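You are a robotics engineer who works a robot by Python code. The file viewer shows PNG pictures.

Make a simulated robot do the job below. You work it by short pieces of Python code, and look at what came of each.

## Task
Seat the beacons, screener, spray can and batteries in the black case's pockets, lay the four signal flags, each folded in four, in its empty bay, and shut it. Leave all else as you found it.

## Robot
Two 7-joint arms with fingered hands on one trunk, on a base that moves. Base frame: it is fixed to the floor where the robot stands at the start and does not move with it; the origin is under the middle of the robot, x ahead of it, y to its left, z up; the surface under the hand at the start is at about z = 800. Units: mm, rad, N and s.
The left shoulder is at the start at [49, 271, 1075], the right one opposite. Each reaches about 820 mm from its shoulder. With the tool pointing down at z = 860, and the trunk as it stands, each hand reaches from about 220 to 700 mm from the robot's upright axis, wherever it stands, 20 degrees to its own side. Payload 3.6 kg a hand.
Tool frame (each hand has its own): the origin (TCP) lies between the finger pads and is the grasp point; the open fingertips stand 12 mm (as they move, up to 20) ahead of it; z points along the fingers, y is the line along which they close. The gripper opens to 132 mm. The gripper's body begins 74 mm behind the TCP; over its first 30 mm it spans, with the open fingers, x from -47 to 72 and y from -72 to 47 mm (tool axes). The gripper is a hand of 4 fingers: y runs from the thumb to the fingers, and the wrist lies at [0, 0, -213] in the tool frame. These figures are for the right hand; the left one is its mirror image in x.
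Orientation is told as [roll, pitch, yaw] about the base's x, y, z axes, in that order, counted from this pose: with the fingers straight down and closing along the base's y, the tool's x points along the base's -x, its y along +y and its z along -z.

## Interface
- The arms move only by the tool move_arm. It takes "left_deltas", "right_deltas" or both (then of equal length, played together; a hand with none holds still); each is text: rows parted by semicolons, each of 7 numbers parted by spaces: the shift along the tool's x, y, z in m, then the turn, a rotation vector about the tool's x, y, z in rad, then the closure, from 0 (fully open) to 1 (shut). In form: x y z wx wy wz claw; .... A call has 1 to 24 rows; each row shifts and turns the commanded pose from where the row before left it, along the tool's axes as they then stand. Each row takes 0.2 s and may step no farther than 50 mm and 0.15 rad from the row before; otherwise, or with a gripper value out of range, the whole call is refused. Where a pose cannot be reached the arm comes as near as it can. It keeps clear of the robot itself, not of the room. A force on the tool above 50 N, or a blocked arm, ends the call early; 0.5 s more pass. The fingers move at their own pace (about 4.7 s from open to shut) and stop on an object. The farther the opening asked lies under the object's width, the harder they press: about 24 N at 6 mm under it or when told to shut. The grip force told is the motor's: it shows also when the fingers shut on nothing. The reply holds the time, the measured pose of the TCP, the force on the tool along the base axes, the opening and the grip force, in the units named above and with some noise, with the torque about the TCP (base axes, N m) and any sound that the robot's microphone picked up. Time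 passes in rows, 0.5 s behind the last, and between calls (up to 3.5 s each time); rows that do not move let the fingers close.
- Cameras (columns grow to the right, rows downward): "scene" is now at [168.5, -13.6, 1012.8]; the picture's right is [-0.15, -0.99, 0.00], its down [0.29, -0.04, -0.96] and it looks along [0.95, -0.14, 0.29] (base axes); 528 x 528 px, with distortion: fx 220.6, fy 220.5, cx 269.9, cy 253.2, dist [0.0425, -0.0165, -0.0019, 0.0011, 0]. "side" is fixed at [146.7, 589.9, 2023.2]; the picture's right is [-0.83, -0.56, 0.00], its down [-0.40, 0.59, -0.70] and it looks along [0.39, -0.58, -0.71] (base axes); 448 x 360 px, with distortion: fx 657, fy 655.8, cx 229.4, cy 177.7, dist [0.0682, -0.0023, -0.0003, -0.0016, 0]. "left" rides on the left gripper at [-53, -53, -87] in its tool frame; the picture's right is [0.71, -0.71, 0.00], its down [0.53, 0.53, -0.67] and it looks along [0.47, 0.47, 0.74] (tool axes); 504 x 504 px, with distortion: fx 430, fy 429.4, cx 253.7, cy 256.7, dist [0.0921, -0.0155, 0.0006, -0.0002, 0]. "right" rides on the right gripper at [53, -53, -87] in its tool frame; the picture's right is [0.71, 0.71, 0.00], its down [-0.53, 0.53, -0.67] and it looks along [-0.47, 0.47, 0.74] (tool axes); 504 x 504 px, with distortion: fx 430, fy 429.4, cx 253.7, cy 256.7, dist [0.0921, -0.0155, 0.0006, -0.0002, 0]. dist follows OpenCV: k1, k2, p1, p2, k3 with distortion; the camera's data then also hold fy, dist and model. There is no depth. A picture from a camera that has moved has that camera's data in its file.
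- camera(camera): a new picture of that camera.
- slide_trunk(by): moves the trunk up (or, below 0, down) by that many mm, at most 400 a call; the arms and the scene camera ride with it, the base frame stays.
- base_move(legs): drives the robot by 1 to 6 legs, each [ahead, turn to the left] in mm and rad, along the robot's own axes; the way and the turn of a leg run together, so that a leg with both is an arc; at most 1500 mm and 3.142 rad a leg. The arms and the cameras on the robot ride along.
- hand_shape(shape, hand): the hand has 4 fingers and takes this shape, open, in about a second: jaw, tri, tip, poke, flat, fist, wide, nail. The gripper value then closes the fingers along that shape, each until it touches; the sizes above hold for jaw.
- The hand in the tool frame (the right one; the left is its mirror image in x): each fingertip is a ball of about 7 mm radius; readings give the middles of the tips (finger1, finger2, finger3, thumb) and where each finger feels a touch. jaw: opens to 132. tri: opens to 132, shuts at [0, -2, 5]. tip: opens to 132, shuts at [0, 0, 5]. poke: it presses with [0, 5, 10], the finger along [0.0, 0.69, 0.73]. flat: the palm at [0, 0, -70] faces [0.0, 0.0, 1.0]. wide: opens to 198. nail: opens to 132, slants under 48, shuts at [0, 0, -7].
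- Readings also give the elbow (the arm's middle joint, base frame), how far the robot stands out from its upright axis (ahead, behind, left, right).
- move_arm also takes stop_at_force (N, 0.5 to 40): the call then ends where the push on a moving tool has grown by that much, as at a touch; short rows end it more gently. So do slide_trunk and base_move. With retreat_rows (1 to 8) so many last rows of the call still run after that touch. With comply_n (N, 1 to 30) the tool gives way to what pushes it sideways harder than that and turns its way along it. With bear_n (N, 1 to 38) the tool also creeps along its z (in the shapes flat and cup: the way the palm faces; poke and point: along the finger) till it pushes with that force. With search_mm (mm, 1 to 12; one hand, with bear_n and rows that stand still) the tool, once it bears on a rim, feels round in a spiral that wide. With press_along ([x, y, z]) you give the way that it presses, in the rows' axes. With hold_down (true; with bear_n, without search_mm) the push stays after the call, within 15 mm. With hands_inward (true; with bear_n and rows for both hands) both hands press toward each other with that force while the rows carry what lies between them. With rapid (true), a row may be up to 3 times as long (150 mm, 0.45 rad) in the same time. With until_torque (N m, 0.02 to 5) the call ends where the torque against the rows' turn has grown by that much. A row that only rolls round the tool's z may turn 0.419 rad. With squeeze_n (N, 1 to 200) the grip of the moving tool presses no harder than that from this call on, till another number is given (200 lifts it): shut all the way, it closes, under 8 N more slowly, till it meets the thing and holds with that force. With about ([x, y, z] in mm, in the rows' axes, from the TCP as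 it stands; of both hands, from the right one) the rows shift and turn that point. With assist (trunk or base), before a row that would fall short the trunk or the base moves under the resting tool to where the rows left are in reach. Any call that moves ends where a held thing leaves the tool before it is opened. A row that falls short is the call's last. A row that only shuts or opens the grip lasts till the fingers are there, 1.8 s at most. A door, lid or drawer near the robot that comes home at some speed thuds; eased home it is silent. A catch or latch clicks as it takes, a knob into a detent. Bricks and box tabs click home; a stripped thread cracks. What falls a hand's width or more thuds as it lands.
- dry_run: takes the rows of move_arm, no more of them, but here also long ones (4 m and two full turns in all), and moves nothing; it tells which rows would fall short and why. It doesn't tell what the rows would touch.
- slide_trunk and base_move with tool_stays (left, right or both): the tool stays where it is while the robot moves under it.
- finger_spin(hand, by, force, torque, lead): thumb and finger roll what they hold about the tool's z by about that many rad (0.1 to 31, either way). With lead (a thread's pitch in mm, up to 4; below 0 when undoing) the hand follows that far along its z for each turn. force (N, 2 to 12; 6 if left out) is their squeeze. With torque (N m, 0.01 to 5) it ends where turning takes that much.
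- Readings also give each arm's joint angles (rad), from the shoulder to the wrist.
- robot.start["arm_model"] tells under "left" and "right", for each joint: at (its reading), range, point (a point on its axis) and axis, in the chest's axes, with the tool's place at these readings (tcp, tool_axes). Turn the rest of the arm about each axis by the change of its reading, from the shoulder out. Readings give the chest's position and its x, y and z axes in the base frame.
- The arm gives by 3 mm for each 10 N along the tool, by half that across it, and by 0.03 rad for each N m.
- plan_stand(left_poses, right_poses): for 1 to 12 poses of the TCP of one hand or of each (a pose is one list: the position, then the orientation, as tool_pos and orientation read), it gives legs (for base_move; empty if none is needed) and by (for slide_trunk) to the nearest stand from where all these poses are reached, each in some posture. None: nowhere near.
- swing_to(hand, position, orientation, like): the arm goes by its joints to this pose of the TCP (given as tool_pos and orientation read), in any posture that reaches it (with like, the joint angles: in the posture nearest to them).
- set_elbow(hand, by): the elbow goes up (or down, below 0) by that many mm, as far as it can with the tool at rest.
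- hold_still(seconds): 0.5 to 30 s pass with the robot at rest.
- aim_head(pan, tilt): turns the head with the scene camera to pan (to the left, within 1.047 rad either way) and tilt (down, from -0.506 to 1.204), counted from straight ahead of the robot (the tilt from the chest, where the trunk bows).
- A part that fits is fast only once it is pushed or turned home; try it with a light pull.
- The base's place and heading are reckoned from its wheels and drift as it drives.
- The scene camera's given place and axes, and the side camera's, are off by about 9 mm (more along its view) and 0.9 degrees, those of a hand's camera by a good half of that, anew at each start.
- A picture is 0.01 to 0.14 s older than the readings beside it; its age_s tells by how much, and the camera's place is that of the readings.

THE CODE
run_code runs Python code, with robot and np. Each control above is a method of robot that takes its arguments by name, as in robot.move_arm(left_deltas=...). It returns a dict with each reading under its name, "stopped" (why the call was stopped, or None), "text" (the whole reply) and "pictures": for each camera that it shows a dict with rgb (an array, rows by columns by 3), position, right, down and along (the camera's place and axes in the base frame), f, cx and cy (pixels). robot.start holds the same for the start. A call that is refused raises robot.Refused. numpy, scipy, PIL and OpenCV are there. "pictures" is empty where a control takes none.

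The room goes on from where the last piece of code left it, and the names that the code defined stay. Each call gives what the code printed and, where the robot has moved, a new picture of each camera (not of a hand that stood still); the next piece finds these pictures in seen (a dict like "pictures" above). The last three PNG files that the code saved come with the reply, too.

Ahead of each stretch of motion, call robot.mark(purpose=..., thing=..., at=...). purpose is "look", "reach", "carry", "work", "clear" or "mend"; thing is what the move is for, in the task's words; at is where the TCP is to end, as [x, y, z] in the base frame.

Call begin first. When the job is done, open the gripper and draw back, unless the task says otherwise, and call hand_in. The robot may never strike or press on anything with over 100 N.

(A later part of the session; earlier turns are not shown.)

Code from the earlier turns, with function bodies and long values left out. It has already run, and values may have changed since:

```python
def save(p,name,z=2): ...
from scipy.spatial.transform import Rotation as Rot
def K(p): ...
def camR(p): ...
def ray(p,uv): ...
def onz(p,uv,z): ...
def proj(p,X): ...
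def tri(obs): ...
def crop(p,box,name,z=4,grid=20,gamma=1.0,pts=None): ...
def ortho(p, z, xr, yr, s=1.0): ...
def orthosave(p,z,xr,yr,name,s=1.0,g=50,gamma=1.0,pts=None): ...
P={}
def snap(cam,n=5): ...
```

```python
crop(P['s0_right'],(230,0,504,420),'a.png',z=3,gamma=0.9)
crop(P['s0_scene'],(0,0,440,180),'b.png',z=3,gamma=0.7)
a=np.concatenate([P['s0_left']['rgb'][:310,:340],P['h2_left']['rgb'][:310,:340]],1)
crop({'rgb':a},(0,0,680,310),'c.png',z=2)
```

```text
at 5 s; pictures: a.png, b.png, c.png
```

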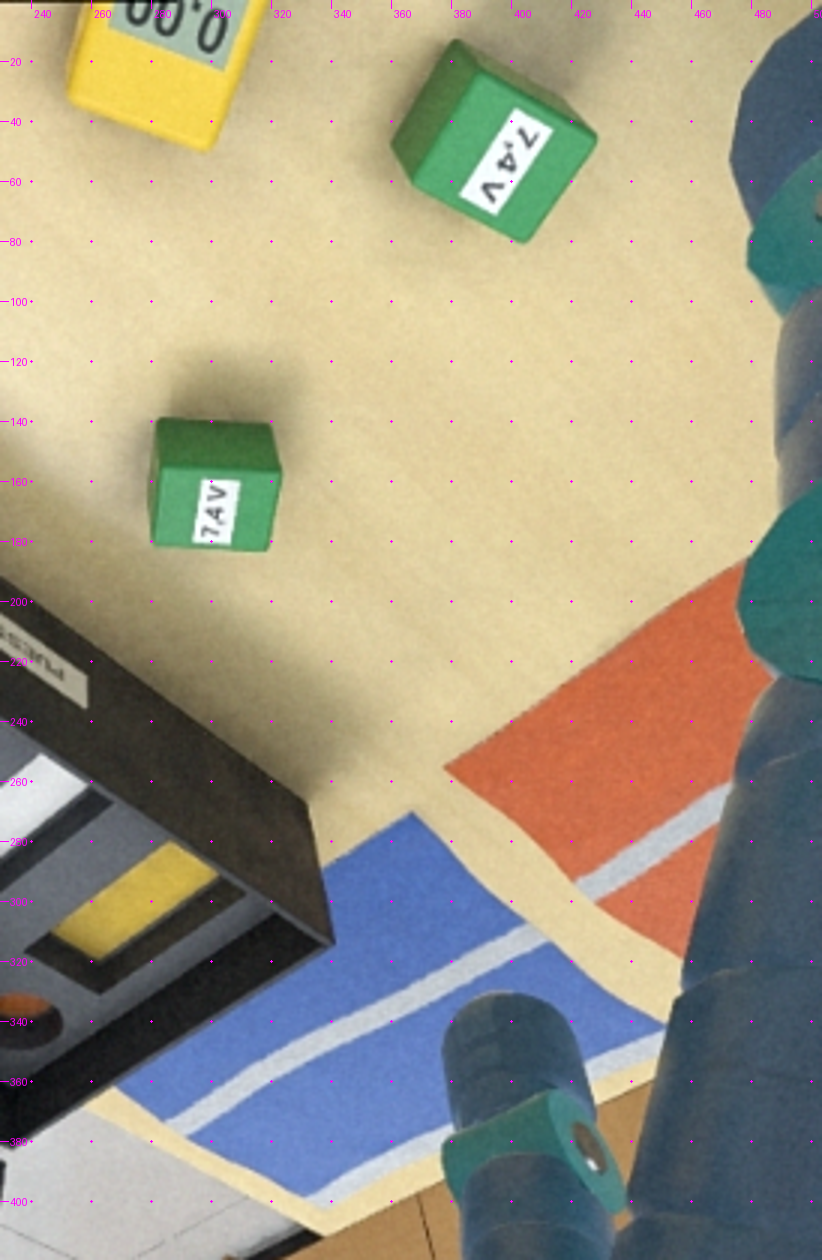

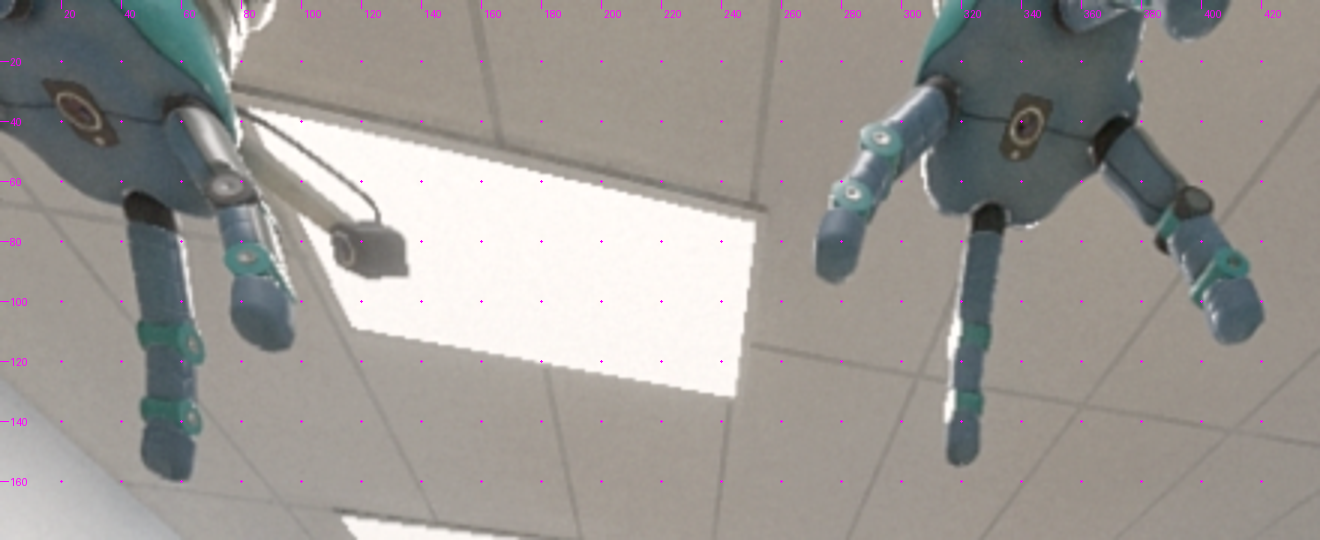

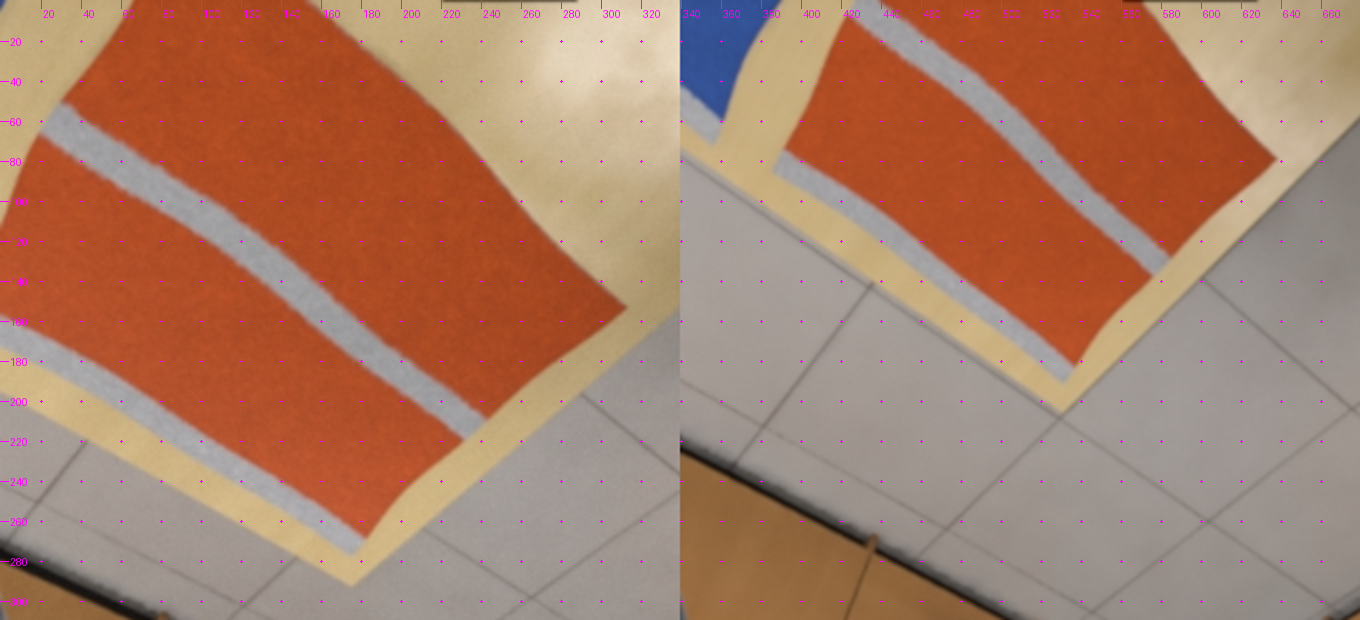

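```python
from scipy.optimize import least_squares
OBS={}
def add(pic,x0,y0,z,**pts):
    for n,(X,Y) in pts.items(): OBS.setdefault(n,{})[pic]=(x0+X/z-.5,y0+Y/z-.5)
add('h2_right',20,0,4,FRT=(211,55),FLT=(1206,864),FLB=(1184,748),BLT=(870,1134),LTR=(642,347),LBR=(650,323),LBL=(951,579),LTL=(951,605),p4=(558,776),p3=(672,854),p2=(778,925),p1=(878,992),g1FR=(612,705),g1FL=(681,753),g1NL=(749,684),g1NR=(679,630),g2FR=(701,604),g2FL=(772,658),g2NL=(843,583),wFR=(750,810),wFL=(822,861),sFR=(885,901),sFL=(964,956),bBL=(342,917),bTL=(220,1167),b1a=(1056,413),b1b=(1096,416),b1c=(1062,339),b1d=(1102,342))
add('s0_right',70,130,4,FLT=(1087,738),FLB=(1048,550),BLT=(657,1012),LTR=(345,132),LBR=(359,93),LBL=(757,381),LTL=(757,425),p4=(252,618),p3=(402,699),p2=(539,774),p1=(665,842),g1FR=(318,539),g1FL=(411,594),g1NL=(496,517),g1NR=(403,458),g2FR=(431,429),g2FL=(525,490),g2NL=(600,422),wFR=(498,653),wFL=(592,707),sFR=(671,748),sFL=(774,805),b1a=(897,203),b1b=(950,205),b1c=(908,118),b1d=(961,120),yBL=(511,1063),yBR=(418,1024))
add('h2_scene',120,70,5,FLT=(74,890),FRT=(1318,868),FLB=(153,1074),FRB=(1249,1043),BLT=(262,637),BRT=(1133,632),LTL=(514,969),LTR=(909,960),LBL=(520,1017),LBR=(905,1007),cTL=(215,131),cTR=(1155,145),cBL=(301,588),cBR=(1089,582),c1=(346,297),c2=(463,299),c3=(577,300),c4=(691,301),yTL=(332,379),yTR=(423,380),yBL=(362,556),yBR=(444,557),bTL=(787,256),bTR=(1080,253),bBL=(782,547),bBR=(1043,547),p1=(327,742),p2=(453,742),p3=(575,741),p4=(697,740),g1FL=(630,787),g1FR=(710,786),g1NL=(626,841),g1NR=(710,840),g2FL=(626,862),g2FR=(712,861),wFL=(457,787),wFR=(547,786),sFL=(269,791),sFR=(380,790),tabTL=(601,24),tabTR=(786,26),lidTR=(1215,98))
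add('s0_side',0,90,4,FRT=(1115,587),BRT=(737,415),cTR=(608,97),cBR=(690,400),cBL=(113,1018),c1=(83,734),c2=(178,643),c3=(266,557),c4=(349,478),yTL=(91,811),yTR=(166,738),yBR=(225,860),yBL=(157,934),bTL=(405,381),bTR=(593,202),bBR=(651,402),bBL=(480,585),p4=(550,811),p3=(466,909),p2=(377,1013),g1FR=(636,848),g1NR=(719,895),g1NL=(672,952),g1FL=(589,905),g2FR=(749,910),g2FL=(702,967),wFR=(528,969),wFL=(470,1041),tabTR=(355,242),tabTL=(222,358),lidTR=(637,46))
add('s0_scene',0,250,4,FRT=(1476,560),FRB=(1513,875),BLT=(392,482),BRT=(1246,451),LTL=(552,782),LTR=(1075,729),LBL=(539,885),LBR=(1075,821),cTL=(545,97),cTR=(1176,122),cBL=(459,433),cBR=(1203,410),c1=(606,194),c2=(699,195),c3=(788,197),c4=(874,199),yTL=(569,249),yTR=(650,249),yBL=(537,400),yBR=(622,398),bTL=(947,173),bTR=(1144,177),bBL=(939,381),bBR=(1159,377),p1=(409,591),p2=(563,582),p3=(707,572),p4=(842,564))
add('h1',40,0,3,FLT=(59,256),FRT=(1221,271),FLB=(171,507),FRB=(1127,506),LTL=(484,384),LTR=(838,387),LBL=(493,445),LBR=(832,446),cBL=(331,210),cBR=(966,220),yBL=(379,180),yBR=(447,181),bBL=(721,181),bBR=(932,184),b2FL=(438,694),b2FR=(525,681),b2NR=(552,771),b2NL=(450,792),dFL=(919,635),dFR=(1040,602),dNR=(1114,637),dNL=(987,676),btn=(1206,731))
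add('h2_scene',190,270,5,b2FL=(199,659),b2FR=(261,640),b2NR=(290,777),b2NL=(223,803),dFL=(582,513),dFR=(698,452),dNR=(746,518),dNL=(629,589),btn=(776,683),b1a=(198,156),b1b=(162,176),b1c=(245,207),b1d=(208,229),grFL=(1021,130))
add('s0_right',230,0,3,b2NL=(553,129),b2NR=(514,108),b2FL=(496,216),b2FR=(459,196),dFL=(223,70),dFR=(109,27),redFR=(443,767),bluNR=(413,812),tFL=(328,1236))
add('h2_right',60,160,3,bluNR=(852,90),redFR=(877,48),tFL=(796,506),bluNL=(1083,304),redFL=(1125,268),c1=(393,534),c2=(316,494),c3=(232,452),c4=(142,406),yBR=(395,353),yBL=(448,385),yTL=(424,493),yTR=(365,462),cBL=(493,392),cTL=(438,666))
add('s0_left',0,0,2,redNR=(627,307),tNL=(352,586),redNL=(354,555))
add('h2_left',-340,0,2,redNR=(1277,159),tNL=(1061,413),redNL=(1064,382),redFL=(772,172),bluNL=(714,146))
add('h2_scene',0,0,2,redFR=(237,620),bluNR=(242,595),tFL=(135,443),grNL=(1016,998))
add('s0_side',180,110,5,grFL=(616,776),grNL=(1243,1113))
R0=np.diag([-1.,1,-1])
def oriR(o): return Rot.from_euler('xyz',o).as_matrix()@R0
def Rori(R): return Rot.from_matrix(R@R0.T).as_euler('xyz')
def tips(r,h): return np.array(r[h+'_tool_pos'])+np.array(r[h+'_fingertips'])@oriR(r[h+'_orientation']).T
tr=tips(robot.start,'right');tl=tips(robot.start,'left')
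KNOWN=[('s0_scene',tr[2],(962/3-.5,448/3-.5)),('s0_scene',tr[1],(835/3-.5,266/3-.5)),('s0_scene',tr[3],(1232/3-.5,322/3-.5)),('s0_scene',tl[0],(167/3-.5,460/3-.5)),('s0_scene',tl[3],(265/3-.5,328/3-.5)),
 ('s0_side',tr[2],(180+762/5-.5,110+430/5-.5)),('s0_side',tr[1],(180+866/5-.5,110+678/5-.5)),('s0_side',tr[0],(180+1191/5-.5,110+628/5-.5))]
for k in P: P[k]['cam']=k.split('_')[1] if '_' in k else 'scene'
CAMS=['scene','side','left','right']
MOUNT={c:np.zeros(6) for c in CAMS}
def corr(p,m=None,e=None):
    if m is None: m=MOUNT[p['cam']]
    R=camR(p); q=dict(p)
    pos=np.array(p['position'])+m[:3]@R
    R=Rot.from_rotvec(m[3:]).as_matrix().T@R
    if e is not None:
        pos=pos+e[:3]; R=R@Rot.from_rotvec(e[3:]).as_matrix().T
    q['position']=pos; q['right'],q['down'],q['along']=R
    return q
TABLEPTS={'FLB':0,'FRB':0,'tFL':0,'tNL':0,'redFR':2,'bluNR':2,'redNR':2,'redNL':2,'redFL':2,'bluNL':2,'grFL':2,'grNL':2}
SAMEZ=[['FLT','FRT','BLT','BRT'],['p1','p2','p3','p4','g1FR','g1FL','g1NL','g1NR','g2FR','g2FL','g2NL','wFR','wFL','sFR','sFL'],['b1a','b1b','b1c','b1d','b2FL','b2FR','b2NL','b2NR']]
def bundle(zt_prior=(800,6),verbose=True):
    global XP,EP,ZT
    names=[n for n in OBS if len(OBS[n])>1]; pics=sorted({k for n in names for k in OBS[n]}|{k[0] for k in KNOWN})
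    X0=np.array([tri([(corr(P[k]),uv) for k,uv in OBS[n].items()])[0] for n in names])
    idx={n:i for i,n in enumerate(names)}
    by={k:([idx[n] for n in names if k in OBS[n]],np.array([OBS[n][k] for n in names if k in OBS[n]])) for k in pics}
    def unpack(v):
        M=v[:24].reshape(4,6);E=v[24:24+6*len(pics)].reshape(-1,6);X=v[24+6*len(pics):-1].reshape(-1,3);return M,E,X,v[-1]
    def res(v,detail=False):
        M,E,X,zt=unpack(v);out=[];det={}
        for j,k in enumerate(pics):
            c=P[k]['cam'];q=corr(P[k],M[CAMS.index(c)],E[j])
            if len(by[k][0]):
                d=(proj(q,X[by[k][0]])-by[k][1]); out.append(d.ravel()/0.45); det[k]=d
            for kk,Xk,uv in KNOWN:
                if kk==k:
                    d=proj(q,Xk)-uv; out.append(d/(4.0*P[k]['f']/np.linalg.norm(Xk-q['position']))); det.setdefault('known',[]).append(d)
            sg=np.array([2]*3+[.004]*3) if c in('left','right') else np.array([.6]*3+[.0015]*3)
            out.append(E[j]/sg)
        for i,c in enumerate(CAMS):
            out.append(M[i]/(np.array([5,5,8,.009,.009,.009])*(0.55 if c in('left','right') else 1)))
        for n,h in TABLEPTS.items():
            if n in idx: out.append([(X[idx[n],2]-zt-h)/1.5])
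        for g in SAMEZ:
            z=X[[idx[n] for n in g if n in idx],2]; out.append((z-z.mean())/0.3)
        out.append([(zt-zt_prior[0])/zt_prior[1]])
        return det if detail else np.concatenate(out)
    v0=np.r_[np.concatenate([MOUNT[c] for c in CAMS]),np.zeros(6*len(pics)),X0.ravel(),800.]
    sol=least_squares(res,v0,loss='soft_l1',f_scale=2,x_scale='jac',max_nfev=30)
    M,E,X,ZT=unpack(sol.x)
    for i,c in enumerate(CAMS): MOUNT[c]=M[i].copy()
    EP={k:E[j] for j,k in enumerate(pics)}; XP={n:X[i] for n,i in idx.items()}
    if verbose:
        det=res(sol.x,True)
        for k in pics:
            if k in det: print(k,'rms',np.sqrt((det[k]**2).mean()).round(2),'E',EP[k][:3].round(1),(EP[k][3:]*1000).round(1),[ (names[by[k][0][i]],det[k][i].round(1)) for i in np.where(np.abs(det[k]).max(1)>1.2)[0]])
        print('known',np.array(det['known']).round(1).tolist())
        for c in CAMS: print(c,MOUNT[c][:3].round(1),(MOUNT[c][3:]*1000).round(1))
        print('ZT',ZT)
bundle()
for n in XP: print(n,XP[n].round(1))
def C(k): return corr(P[k],None,EP.get(k))
```

```text
h1 rms 0.14 E [ 0.4  0.  -0.3] [-0.1  0.8 -0.2] []
h2_left rms 0.16 E [-0.5  0.  -0.6] [-0.8  1.4  1.8] []
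h2_right rms 0.42 E [-1.5 -0.7  1. ] [-1.7 -0.8  0.4] [('g2NL', array([-2.4,  2.4]))]
h2_scene rms 0.23 E [ 0.  -0.2  0.3] [-0.9 -0.8  0.5] []
s0_left rms 0.09 E [-0.6 -0.6  0.5] [-0.7  1.8 -0.6] []
s0_right rms 0.29 E [ 0.7 -0.7 -0.6] [-0.9  1.2  0.3] [('g2NL', array([ 0.9, -1.5]))]
s0_scene rms 0.23 E [-0.1  0.5 -0.3] [0.7 0.1 0.1] []
s0_side rms 0.19 E [-0.1  0.  -0. ] [ 0.   0.5 -0.3] []
known [[0.0, 0.9], [-0.1, -1.3], [0.3, 0.1], [-2.8, 2.3], [-4.8, 1.0], [0.4, 1.6], [-0.6, 0.2], [-1.8, 0.7]]
scene [-7.2 -1.   5.7] [-3.8  8.6 -9.9]
side [ 4.5  3.9 -3.3] [-1.3  2.8 -1.9]
left [2.3 0.4 1.6] [-1.8  5.1  2.1]
right [-0.8 -1.  -9.9] [ 1.6 -0.6 -2.3]
ZT 800.0534825191919
FRT [ 564.9 -236.   905.4]
FLT [539.  273.3 905.2]
FLB [539.1 273.8 801.8]
BLT [789.3 285.6 905.4]
LTR [554.1 -67.  860.6]
LBR [554.  -67.1 834.3]
LBL [545.7 104.6 834. ]
LTL [545.5 104.4 860.7]
p4 [747.   32.4 865. ]
p3 [744.1 101.9 865. ]
p2 [740.7 171.4 865. ]
p1 [737. 241. 865.]
g1FR [695.4  25.4 865. ]
g1FL [693.5  66.5 865.1]
g1NL [640.9  64.5 865. ]
g1NR [642.2  23.4 865. ]
g2FR [624.5  22.  865. ]
g2FL [623.   63.1 865.1]
g2NL [577.5  60.7 865.1]
wFR [695.3 111.5 865. ]
wFL [692.8 158.5 865. ]
sFR [688.9 199.1 865. ]
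sFL [685.2 255.8 865. ]
bBL [824.8 -15.4 949.6]
bTL [ 849.8  -13.8 1091.1]
b1a [455.3  78.4 846.1]
b1b [444.1  91.1 846.2]
b1c [432.4  57.8 846.1]
b1d [421.6  70.1 846.2]
yBL [812.6 226.7 944.9]
yBR [815.2 179.9 945.2]
FRB [ 566.8 -238.4  800.6]
BRT [ 813.5 -224.4  905.3]
cTL [ 844.9  266.7 1137.4]
cTR [ 865.7 -197.3 1138.1]
cBL [807.8 263.9 928. ]
cBR [ 828.7 -199.4  929.1]
c1 [ 836.   214.4 1070.2]
c2 [ 838.2  155.1 1070.5]
c3 [ 841.4   95.8 1070.7]
c4 [ 844.1   36.5 1070.5]
yTL [ 827.7  228.  1033.7]
yTR [ 830.   180.4 1033.8]
bTR [ 855.7 -166.8 1092.6]
bBR [ 832.8 -170.   949.4]
tabTL [ 858.4   78.4 1180.9]
tabTR [ 860.7  -10.  1181.9]
lidTR [ 864.2 -222.1 1156.5]
b2FL [290.1  54.4 846.2]
b2FR [295.2  38.9 846.2]
b2NR [266.7  28.9 846.2]
b2NL [261.3  44.  846.1]
dFL [328.9 -49.7 840.4]
dFR [347.2 -86.4 840.9]
dNR [328.6 -96.6 840.1]
dNL [309.8 -59.7 839.9]
btn [288.1 -93.6 840.4]
grFL [ 512.7 -271.   801.5]
redFR [469.6 306.9 800.9]
bluNR [501.4 320.6 802.2]
tFL [824.6 659.8 799.9]
bluNL [495.9 619.3 801.8]
redFL [454.3 606.  802.1]
redNR [170.1 295.8 802. ]
tNL [130.9 625.2 799.8]
redNL [154.1 592.5 802.2]
grNL [ 208.5 -264.9  802. ]
at 5 s; pictures: none, as the robot has not moved
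```

```python
del OBS['g2NL']
cy=np.arctan2(XP['p4'][0]-XP['p1'][0],XP['p1'][1]-XP['p4'][1]); print('yaw',cy,np.arctan2(XP['FRT'][0]-XP['FLT'][0],XP['FLT'][1]-XP['FRT'][1]))
xr=(530,830);yr=(-20,300)
a=np.concatenate([ortho(C(k),865,xr,yr,2.5) for k in ['s0_right','h2_right']],1)
orthosave(C('s0_right'),865,xr,yr,'a.png',4,20,0.6)
orthosave(C('h2_right'),865,xr,yr,'b.png',4,20,0.6)
orthosave(C('h2_scene'),846,(190,520),(-260,130),'c.png',3.5,20,1)
```

```text
yaw 0.047903138682527976 0.05064697309391147
at 5 s; pictures: a.png, b.png, c.png
```

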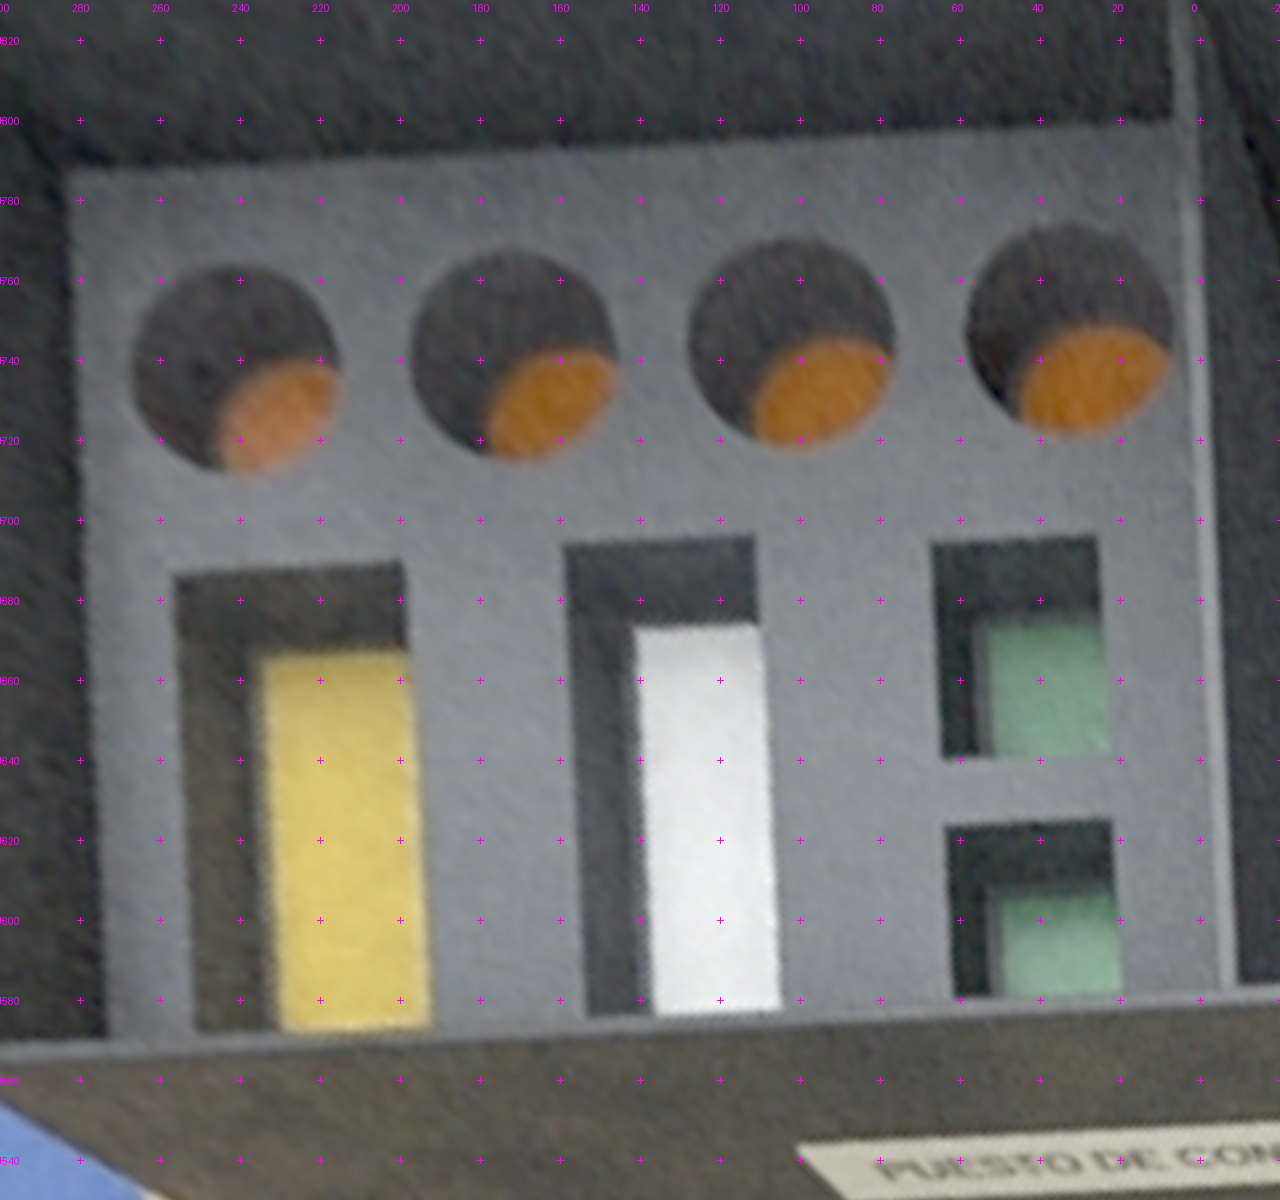

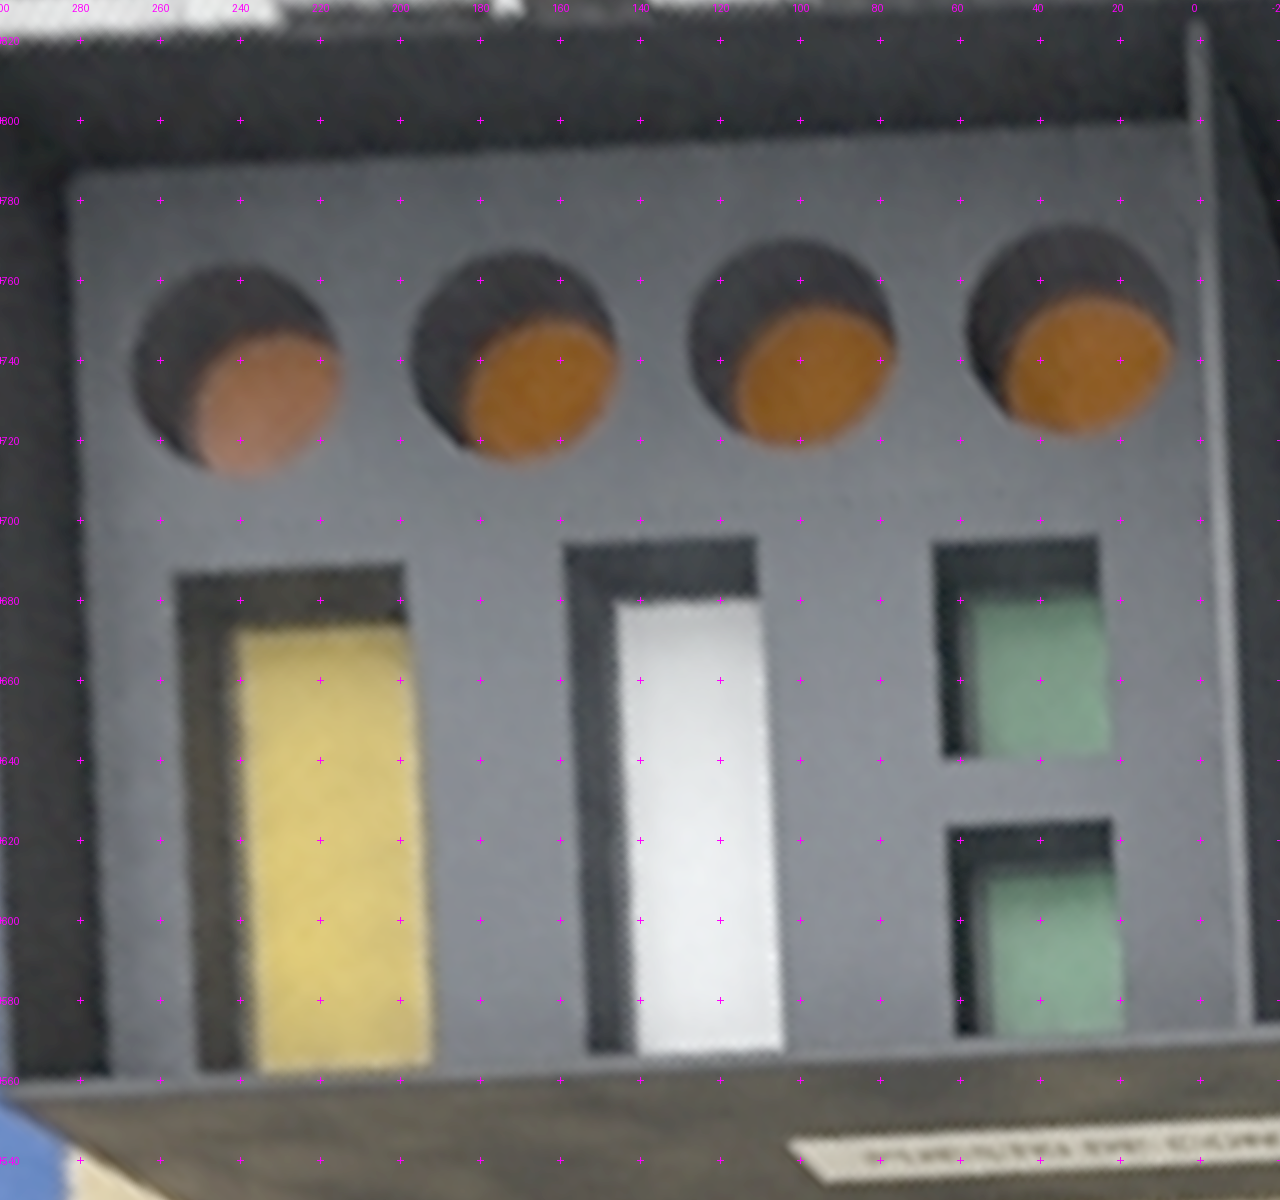

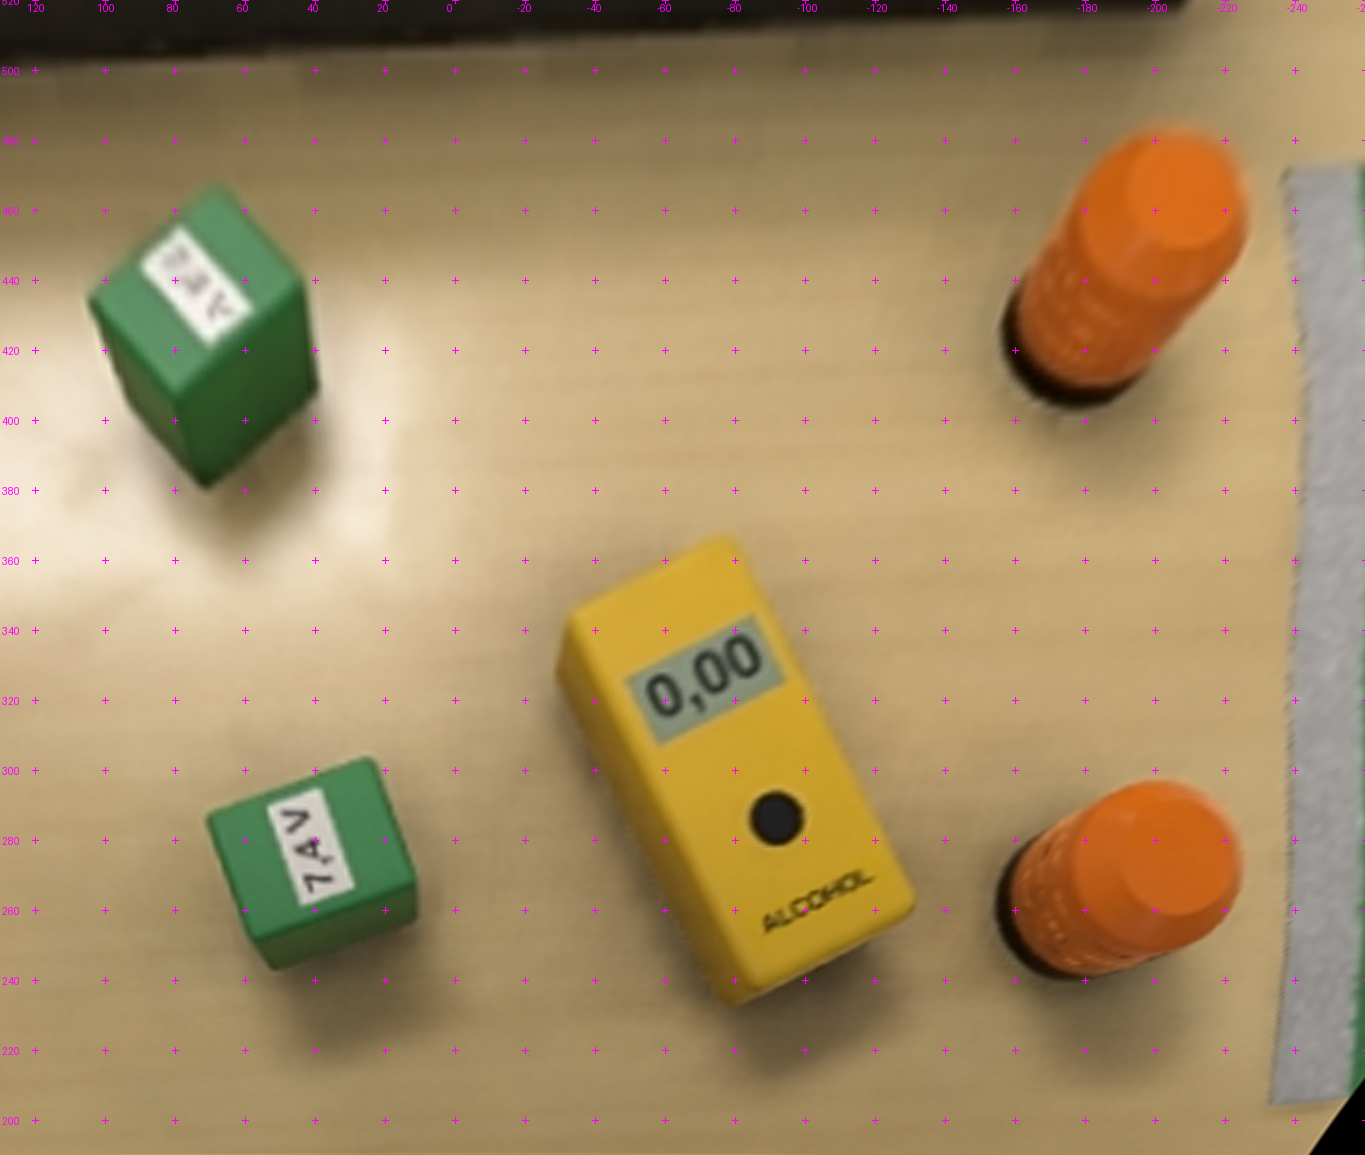

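```python
a=np.concatenate([P['s0_left']['rgb'][:360,300:],P['h2_left']['rgb'][:360,300:]],1)
crop({'rgb':a},(0,0,408,360),'a.png',z=3,gamma=0.7,grid=0)
for h,poses in [('right',[[747,32,885,0,0,0.8]]),('left',[[737,241,885,0,0,-0.8]]),('right',[[737,241,885,0,0,0.8]]),('right',[[820,-540,840,0,0,0]]),('right',[[590,-560,870,0,0,0]]),('left',[[800,600,810,0,0,0]])]:
    try:
        r=robot.plan_stand(**{h+'_poses':poses}); print(h,poses,r['text'])
    except Exception as e: print('ERR',e)
```

```text
right [[747, 32, 885, 0, 0, 0.8]] legs: [[75.0, 0.0], [0.0, 1.047]]
by: -100.0
left [[737, 241, 885, 0, 0, -0.8]] legs: [[75.0, 0.0], [0.0, -0.524]]
by: -200.0
right [[737, 241, 885, 0, 0, 0.8]] legs: [[75.0, 0.0], [0.0, 1.571]]
by: -100.0
right [[820, -540, 840, 0, 0, 0]] legs: [[0.0, -0.227], [1000.6, 0.0], [0.0, 0.227]]
by: 100.0
right [[590, -560, 870, 0, 0, 0]] legs: [[0.0, -0.785], [106.1, 0.0], [0.0, 1.047]]
by: -200.0
left [[800, 600, 810, 0, 0, 0]] legs: [[0.0, 0.96], [915.5, 0.0], [0.0, -1.222]]
by: -100.0
at 5 s; pictures: scene, side, a.png
```

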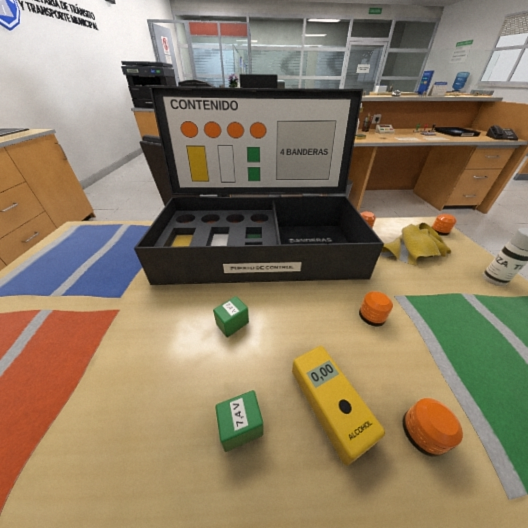

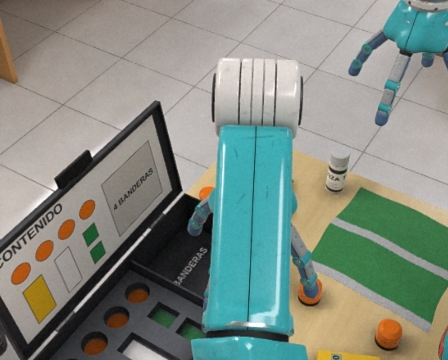

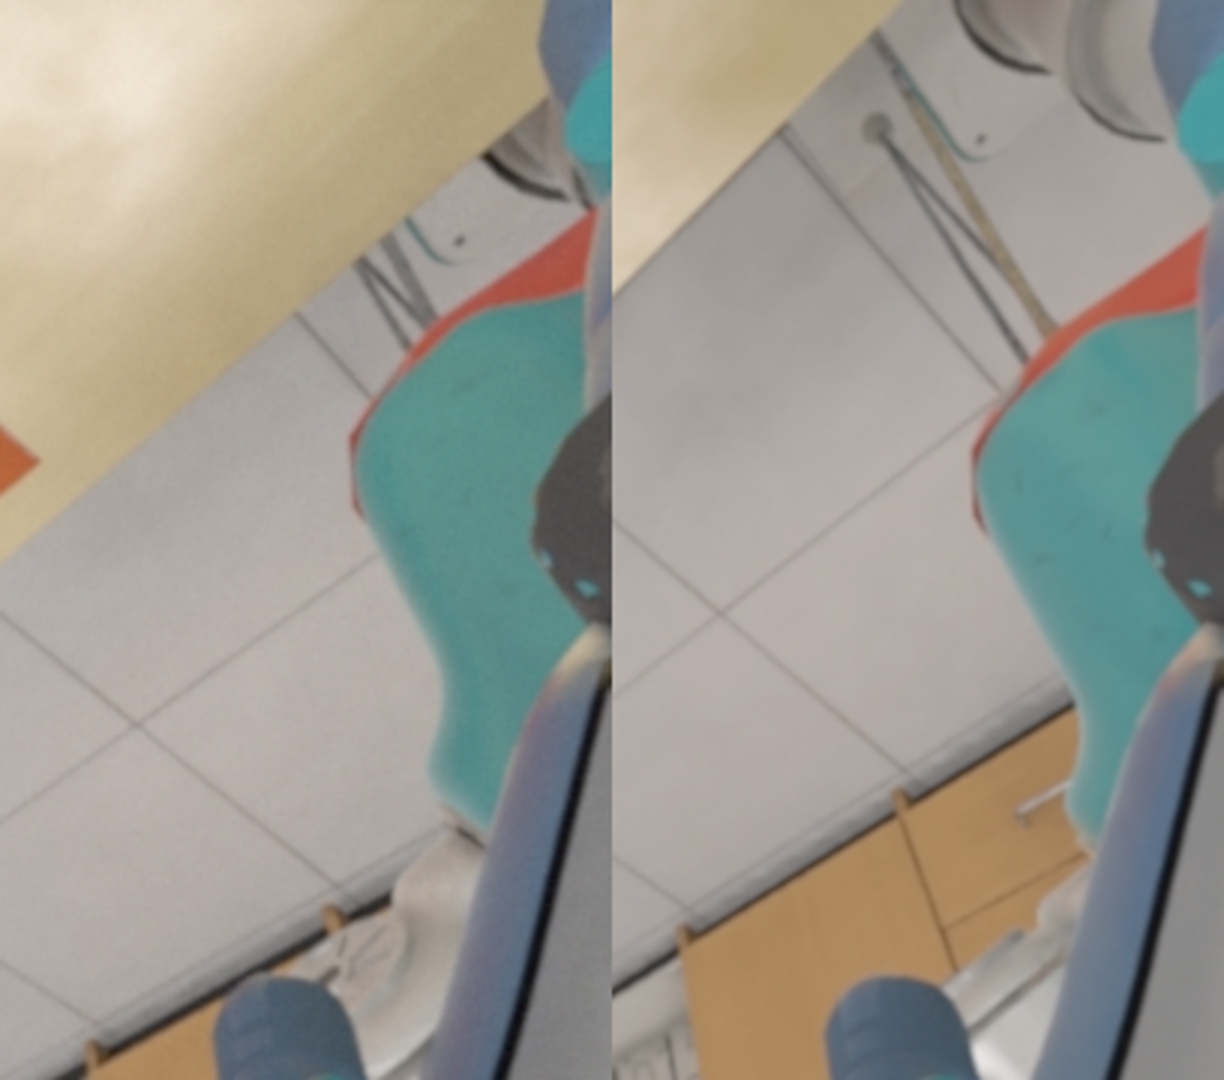

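```python
AM=robot.start['arm_model']
def rv(a,t):
    a=np.asarray(a,float);a=a/np.linalg.norm(a);Kx=np.array([[0,-a[2],a[1]],[a[2],0,-a[0]],[-a[1],a[0],0]])
    return np.eye(3)+np.sin(t)*Kx+(1-np.cos(t))*Kx@Kx
AMn={h:dict(at=np.array(AM[h]['at']),rng=np.array(AM[h]['range']),pt=np.array(AM[h]['point']),ax=np.array(AM[h]['axis']),tcp=np.array(AM[h]['tcp']),R=np.array(AM[h]['tool_axes']).T) for h in AM}
def fk(h,q):
    m=AMn[h];R=np.eye(3);t=np.zeros(3);pts=[];axs=[]
    for i in range(7):
        pts.append(R@m['pt'][i]+t);axs.append(R@m['ax'][i])
        Ri=rv(m['ax'][i],q[i]-m['at'][i]);t=t+R@(m['pt'][i]-Ri@m['pt'][i]);R=R@Ri
    return R@m['tcp']+t,R@m['R'],np.array(pts),np.array(axs)
def Rz(a): return rv([0,0,1],a)
def Ry(a): return rv([0,1,0],a)
def Rx(a): return rv([1,0,0],a)
def chest(stand):
    x,y,th,z=stand
    cx=np.interp(z,[1039.6,1289.5],[19,2.6]);pit=np.interp(z,[1039.6,1289.5],[.084,.004])
    return np.array([x,y,0])+Rz(th)@np.array([cx,0,z]),Rz(th)@Ry(pit)
def logR(R): return Rot.from_matrix(R).as_rotvec()
def ik(h,stand,p,R,q0,iters=80,pull=0.05):
    c,Rc=chest(stand);pt=Rc.T@(np.array(p)-c);Rt=Rc.T@R;q=np.array(q0,float);rng=AMn[h]['rng'];mid=rng.mean(1);half=(rng[:,1]-rng[:,0])/2
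    for it in range(iters):
        x,Rq,pts,axs=fk(h,q);e=np.r_[(pt-x)/300,logR(Rt@Rq.T)]
        J=np.r_[np.cross(axs,x-pts).T/300,axs.T]
        Ji=J.T@np.linalg.inv(J@J.T+2e-3*np.eye(6));u=(q-mid)/half
        dq=Ji@e
        if it<iters-10: dq=dq+(np.eye(7)-Ji@J)@(-pull*6*u**7)
        n=np.abs(dq).max()
        if n>.3:dq*=.3/n
        q=np.clip(q+dq,rng[:,0]+.01,rng[:,1]-.01)
        if n<1e-4:break
    x,Rq,pts,axs=fk(h,q)
    return q,np.linalg.norm(pt-x),np.linalg.norm(logR(Rt@Rq.T)),c+pts@Rc.T
S=robot.camera(camera='scene'); print(S.keys())
for h in ['left','right']:
    m=AMn[h]; print(h,np.linalg.norm(m['pt'][3]-m['pt'][1]),np.linalg.norm(m['pt'][5]-m['pt'][3]),np.linalg.norm(m['tcp']-m['pt'][5]))
    x,R,pts,_=fk(h,r0:=np.array([2.269,1.096,-1.382,1.477,-0.846,2.009,-0.538]) if h=='left' else np.array([2.491,0.848,-1.543,1.318,-0.665,1.934,2.686]))
    c,Rc=chest((-.7,0,0,1289.5));print(c+Rc@x,Rori(Rc@R))
    print(fk(h,np.zeros(7))[2].round(0),fk(h,np.zeros(7))[0])
crop(P['h2_side'],(290,130,380,210),'a.png',z=10,grid=10)
crop(P['h2_scene'],(340,190,528,310),'b.png',z=8,grid=10)
crop(P['s0_scene'],(360,350,528,528),'c.png',z=6,grid=10)
```

```text
dict_keys(['stopped', 'text', 'taken', 'pictures'])
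left 313.38717267941905 289.4727275582278 212.97168825926138
[ 365.501  215.101 1458.569] [ 0.003 -0.     0.004]
[[  19.  215.    1.]
 [  19.  283.    1.]
 [  19.  283.  -92.]
 [  48.  283. -311.]
 [  19.  283. -403.]
 [  19.  283. -599.]
 [  19.  283. -654.]] [  19.514  282.653 -811.642]
right 313.37686577027347 289.5362844273581 212.8458127377656
[ 335.842 -111.266 1490.474] [-0.001  0.001 -0.004]
[[  19. -215.    1.]
 [  19. -283.    1.]
 [  19. -283.  -92.]
 [  48. -283. -311.]
 [  19. -283. -403.]
 [  19. -283. -599.]
 [  20. -283. -654.]] [  19.644 -282.732 -811.545]
at 5 s; pictures: a.png, b.png, c.png
```

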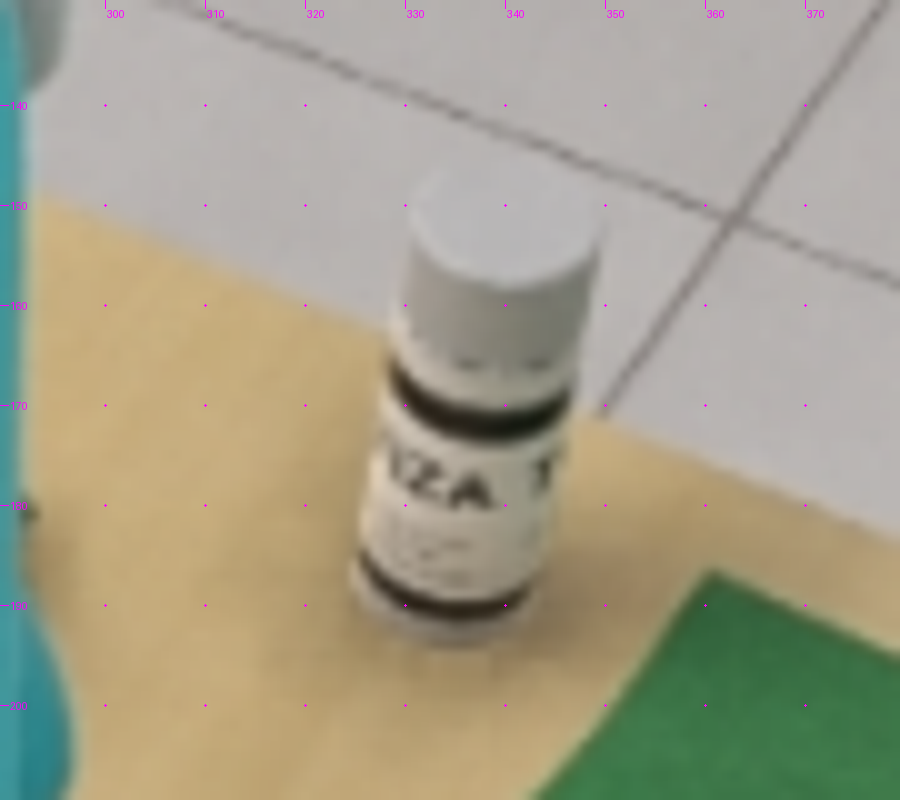

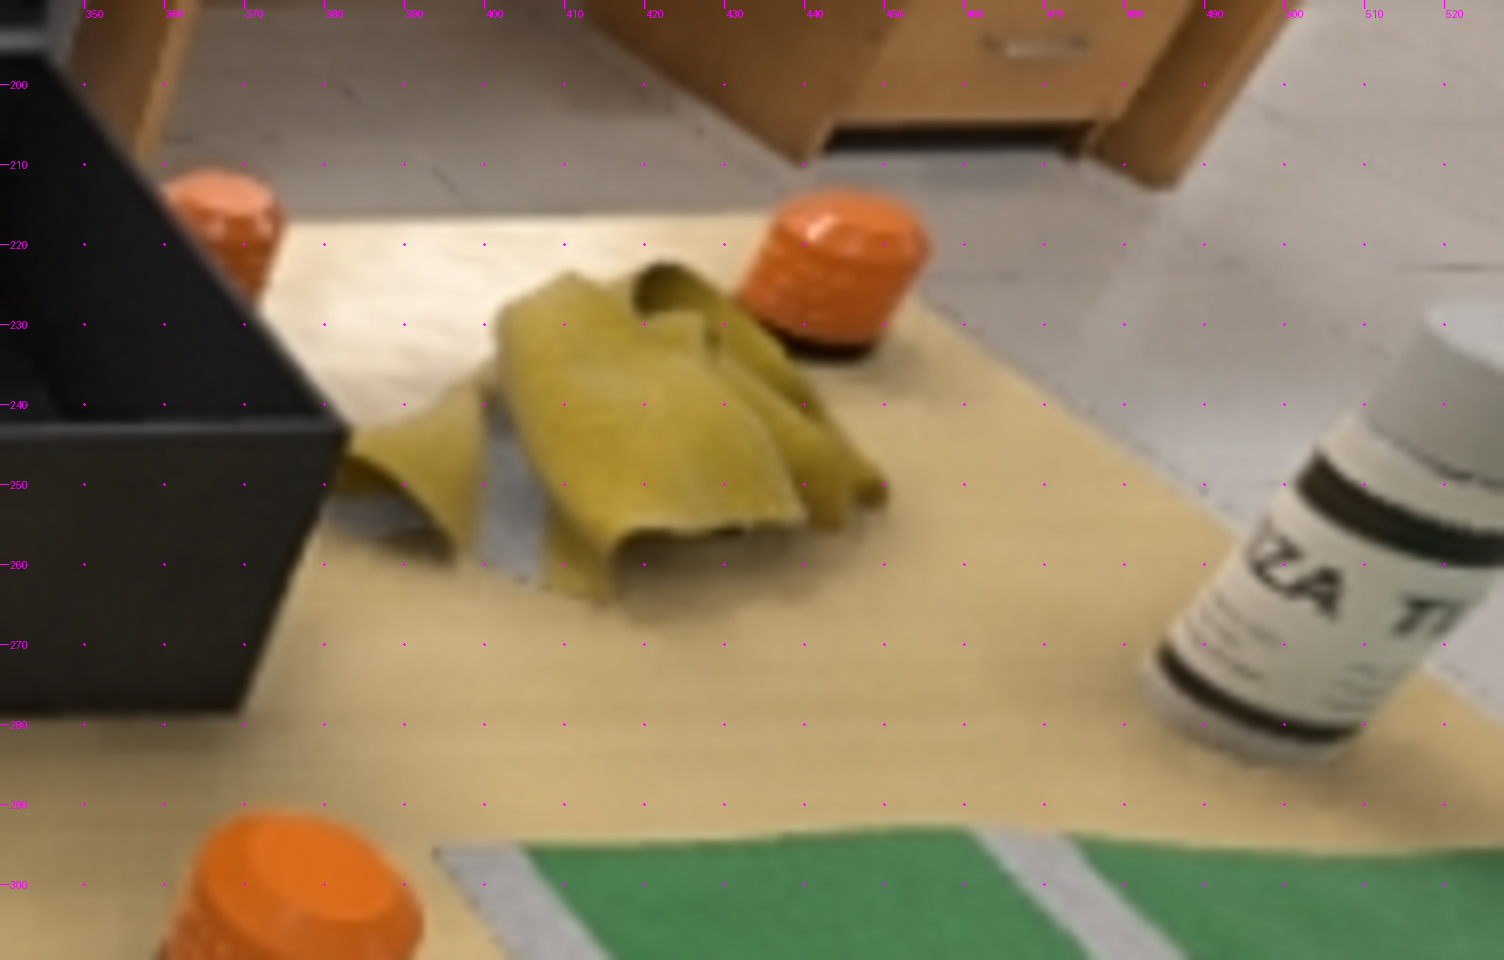

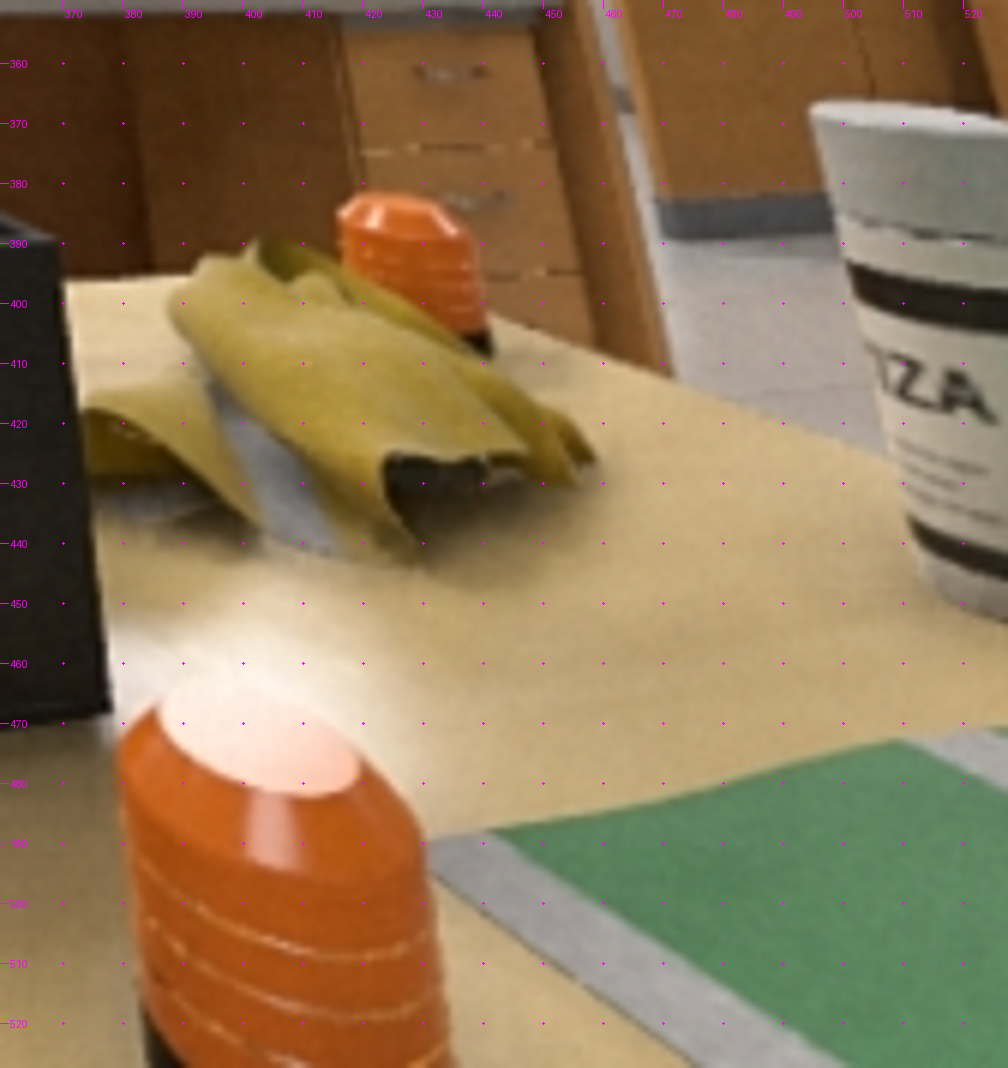

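```python
sd=C('s0_side');sc=C('h2_scene')
B={}
for n,a,b in [('far',(421,157),(445.0,216.0)),('case',(147,407),(366.5,213.5)),('mid',(652,862),(378.5,297.9)),('near',(1045,1078),(441,417.5))]:
    X,e=tri([(sd,(180+a[0]/5-.5,110+a[1]/5-.5)),(sc,b)]);B[n]=X;print(n,X,np.round(e,1))
print('can base front', onz(sd,(334,194.3),800), onz(sd,(334.2,186.5),800))
def circ(c,r,z,n=40): t=np.linspace(0,2*np.pi,n,endpoint=False);return np.c_[c[0]+r*np.cos(t),c[1]+r*np.sin(t),np.full(n,z)]
def beacon_pts(c,z0=800): return np.r_[circ(c,24,z0),circ(c,24,z0+46),circ(c,16.5,z0+56)]
pts=np.concatenate([beacon_pts(B[n]) for n in B])
can=onz(sd,(334.2,186.5),800)
for H in (120,125,130): print(H,onz(sd,(340,151),800+H))
pts=np.r_[pts,circ(can,22,800),circ(can,22,925)]
crop(P['h2_scene'],(340,190,528,470),'a.png',z=5,pts=proj(sc,pts))
crop(P['h1'],(390,130,500,220),'b.png',z=8,pts=proj(C('h1'),pts))
crop(P['h2_side'],(290,130,420,360),'c.png',z=6,pts=proj(sd,pts))
```

```text
far [ 783.527 -526.93   855.544] [2.4 2.4]
case [ 796.768 -297.031  856.314] [1.6 1.6]
mid [ 462.599 -204.39   849.527] [0.8 0.8]
near [ 280.668 -216.711  828.668] [0.4 0.4]
can base front [ 558.129 -511.862  800.   ] [ 570.617 -536.794  800.   ]
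120 [ 573.228 -542.033  920.   ]
125 [ 571.264 -536.893  925.   ]
130 [ 569.3   -531.754  930.   ]
at 5 s; pictures: a.png, b.png, c.png
```

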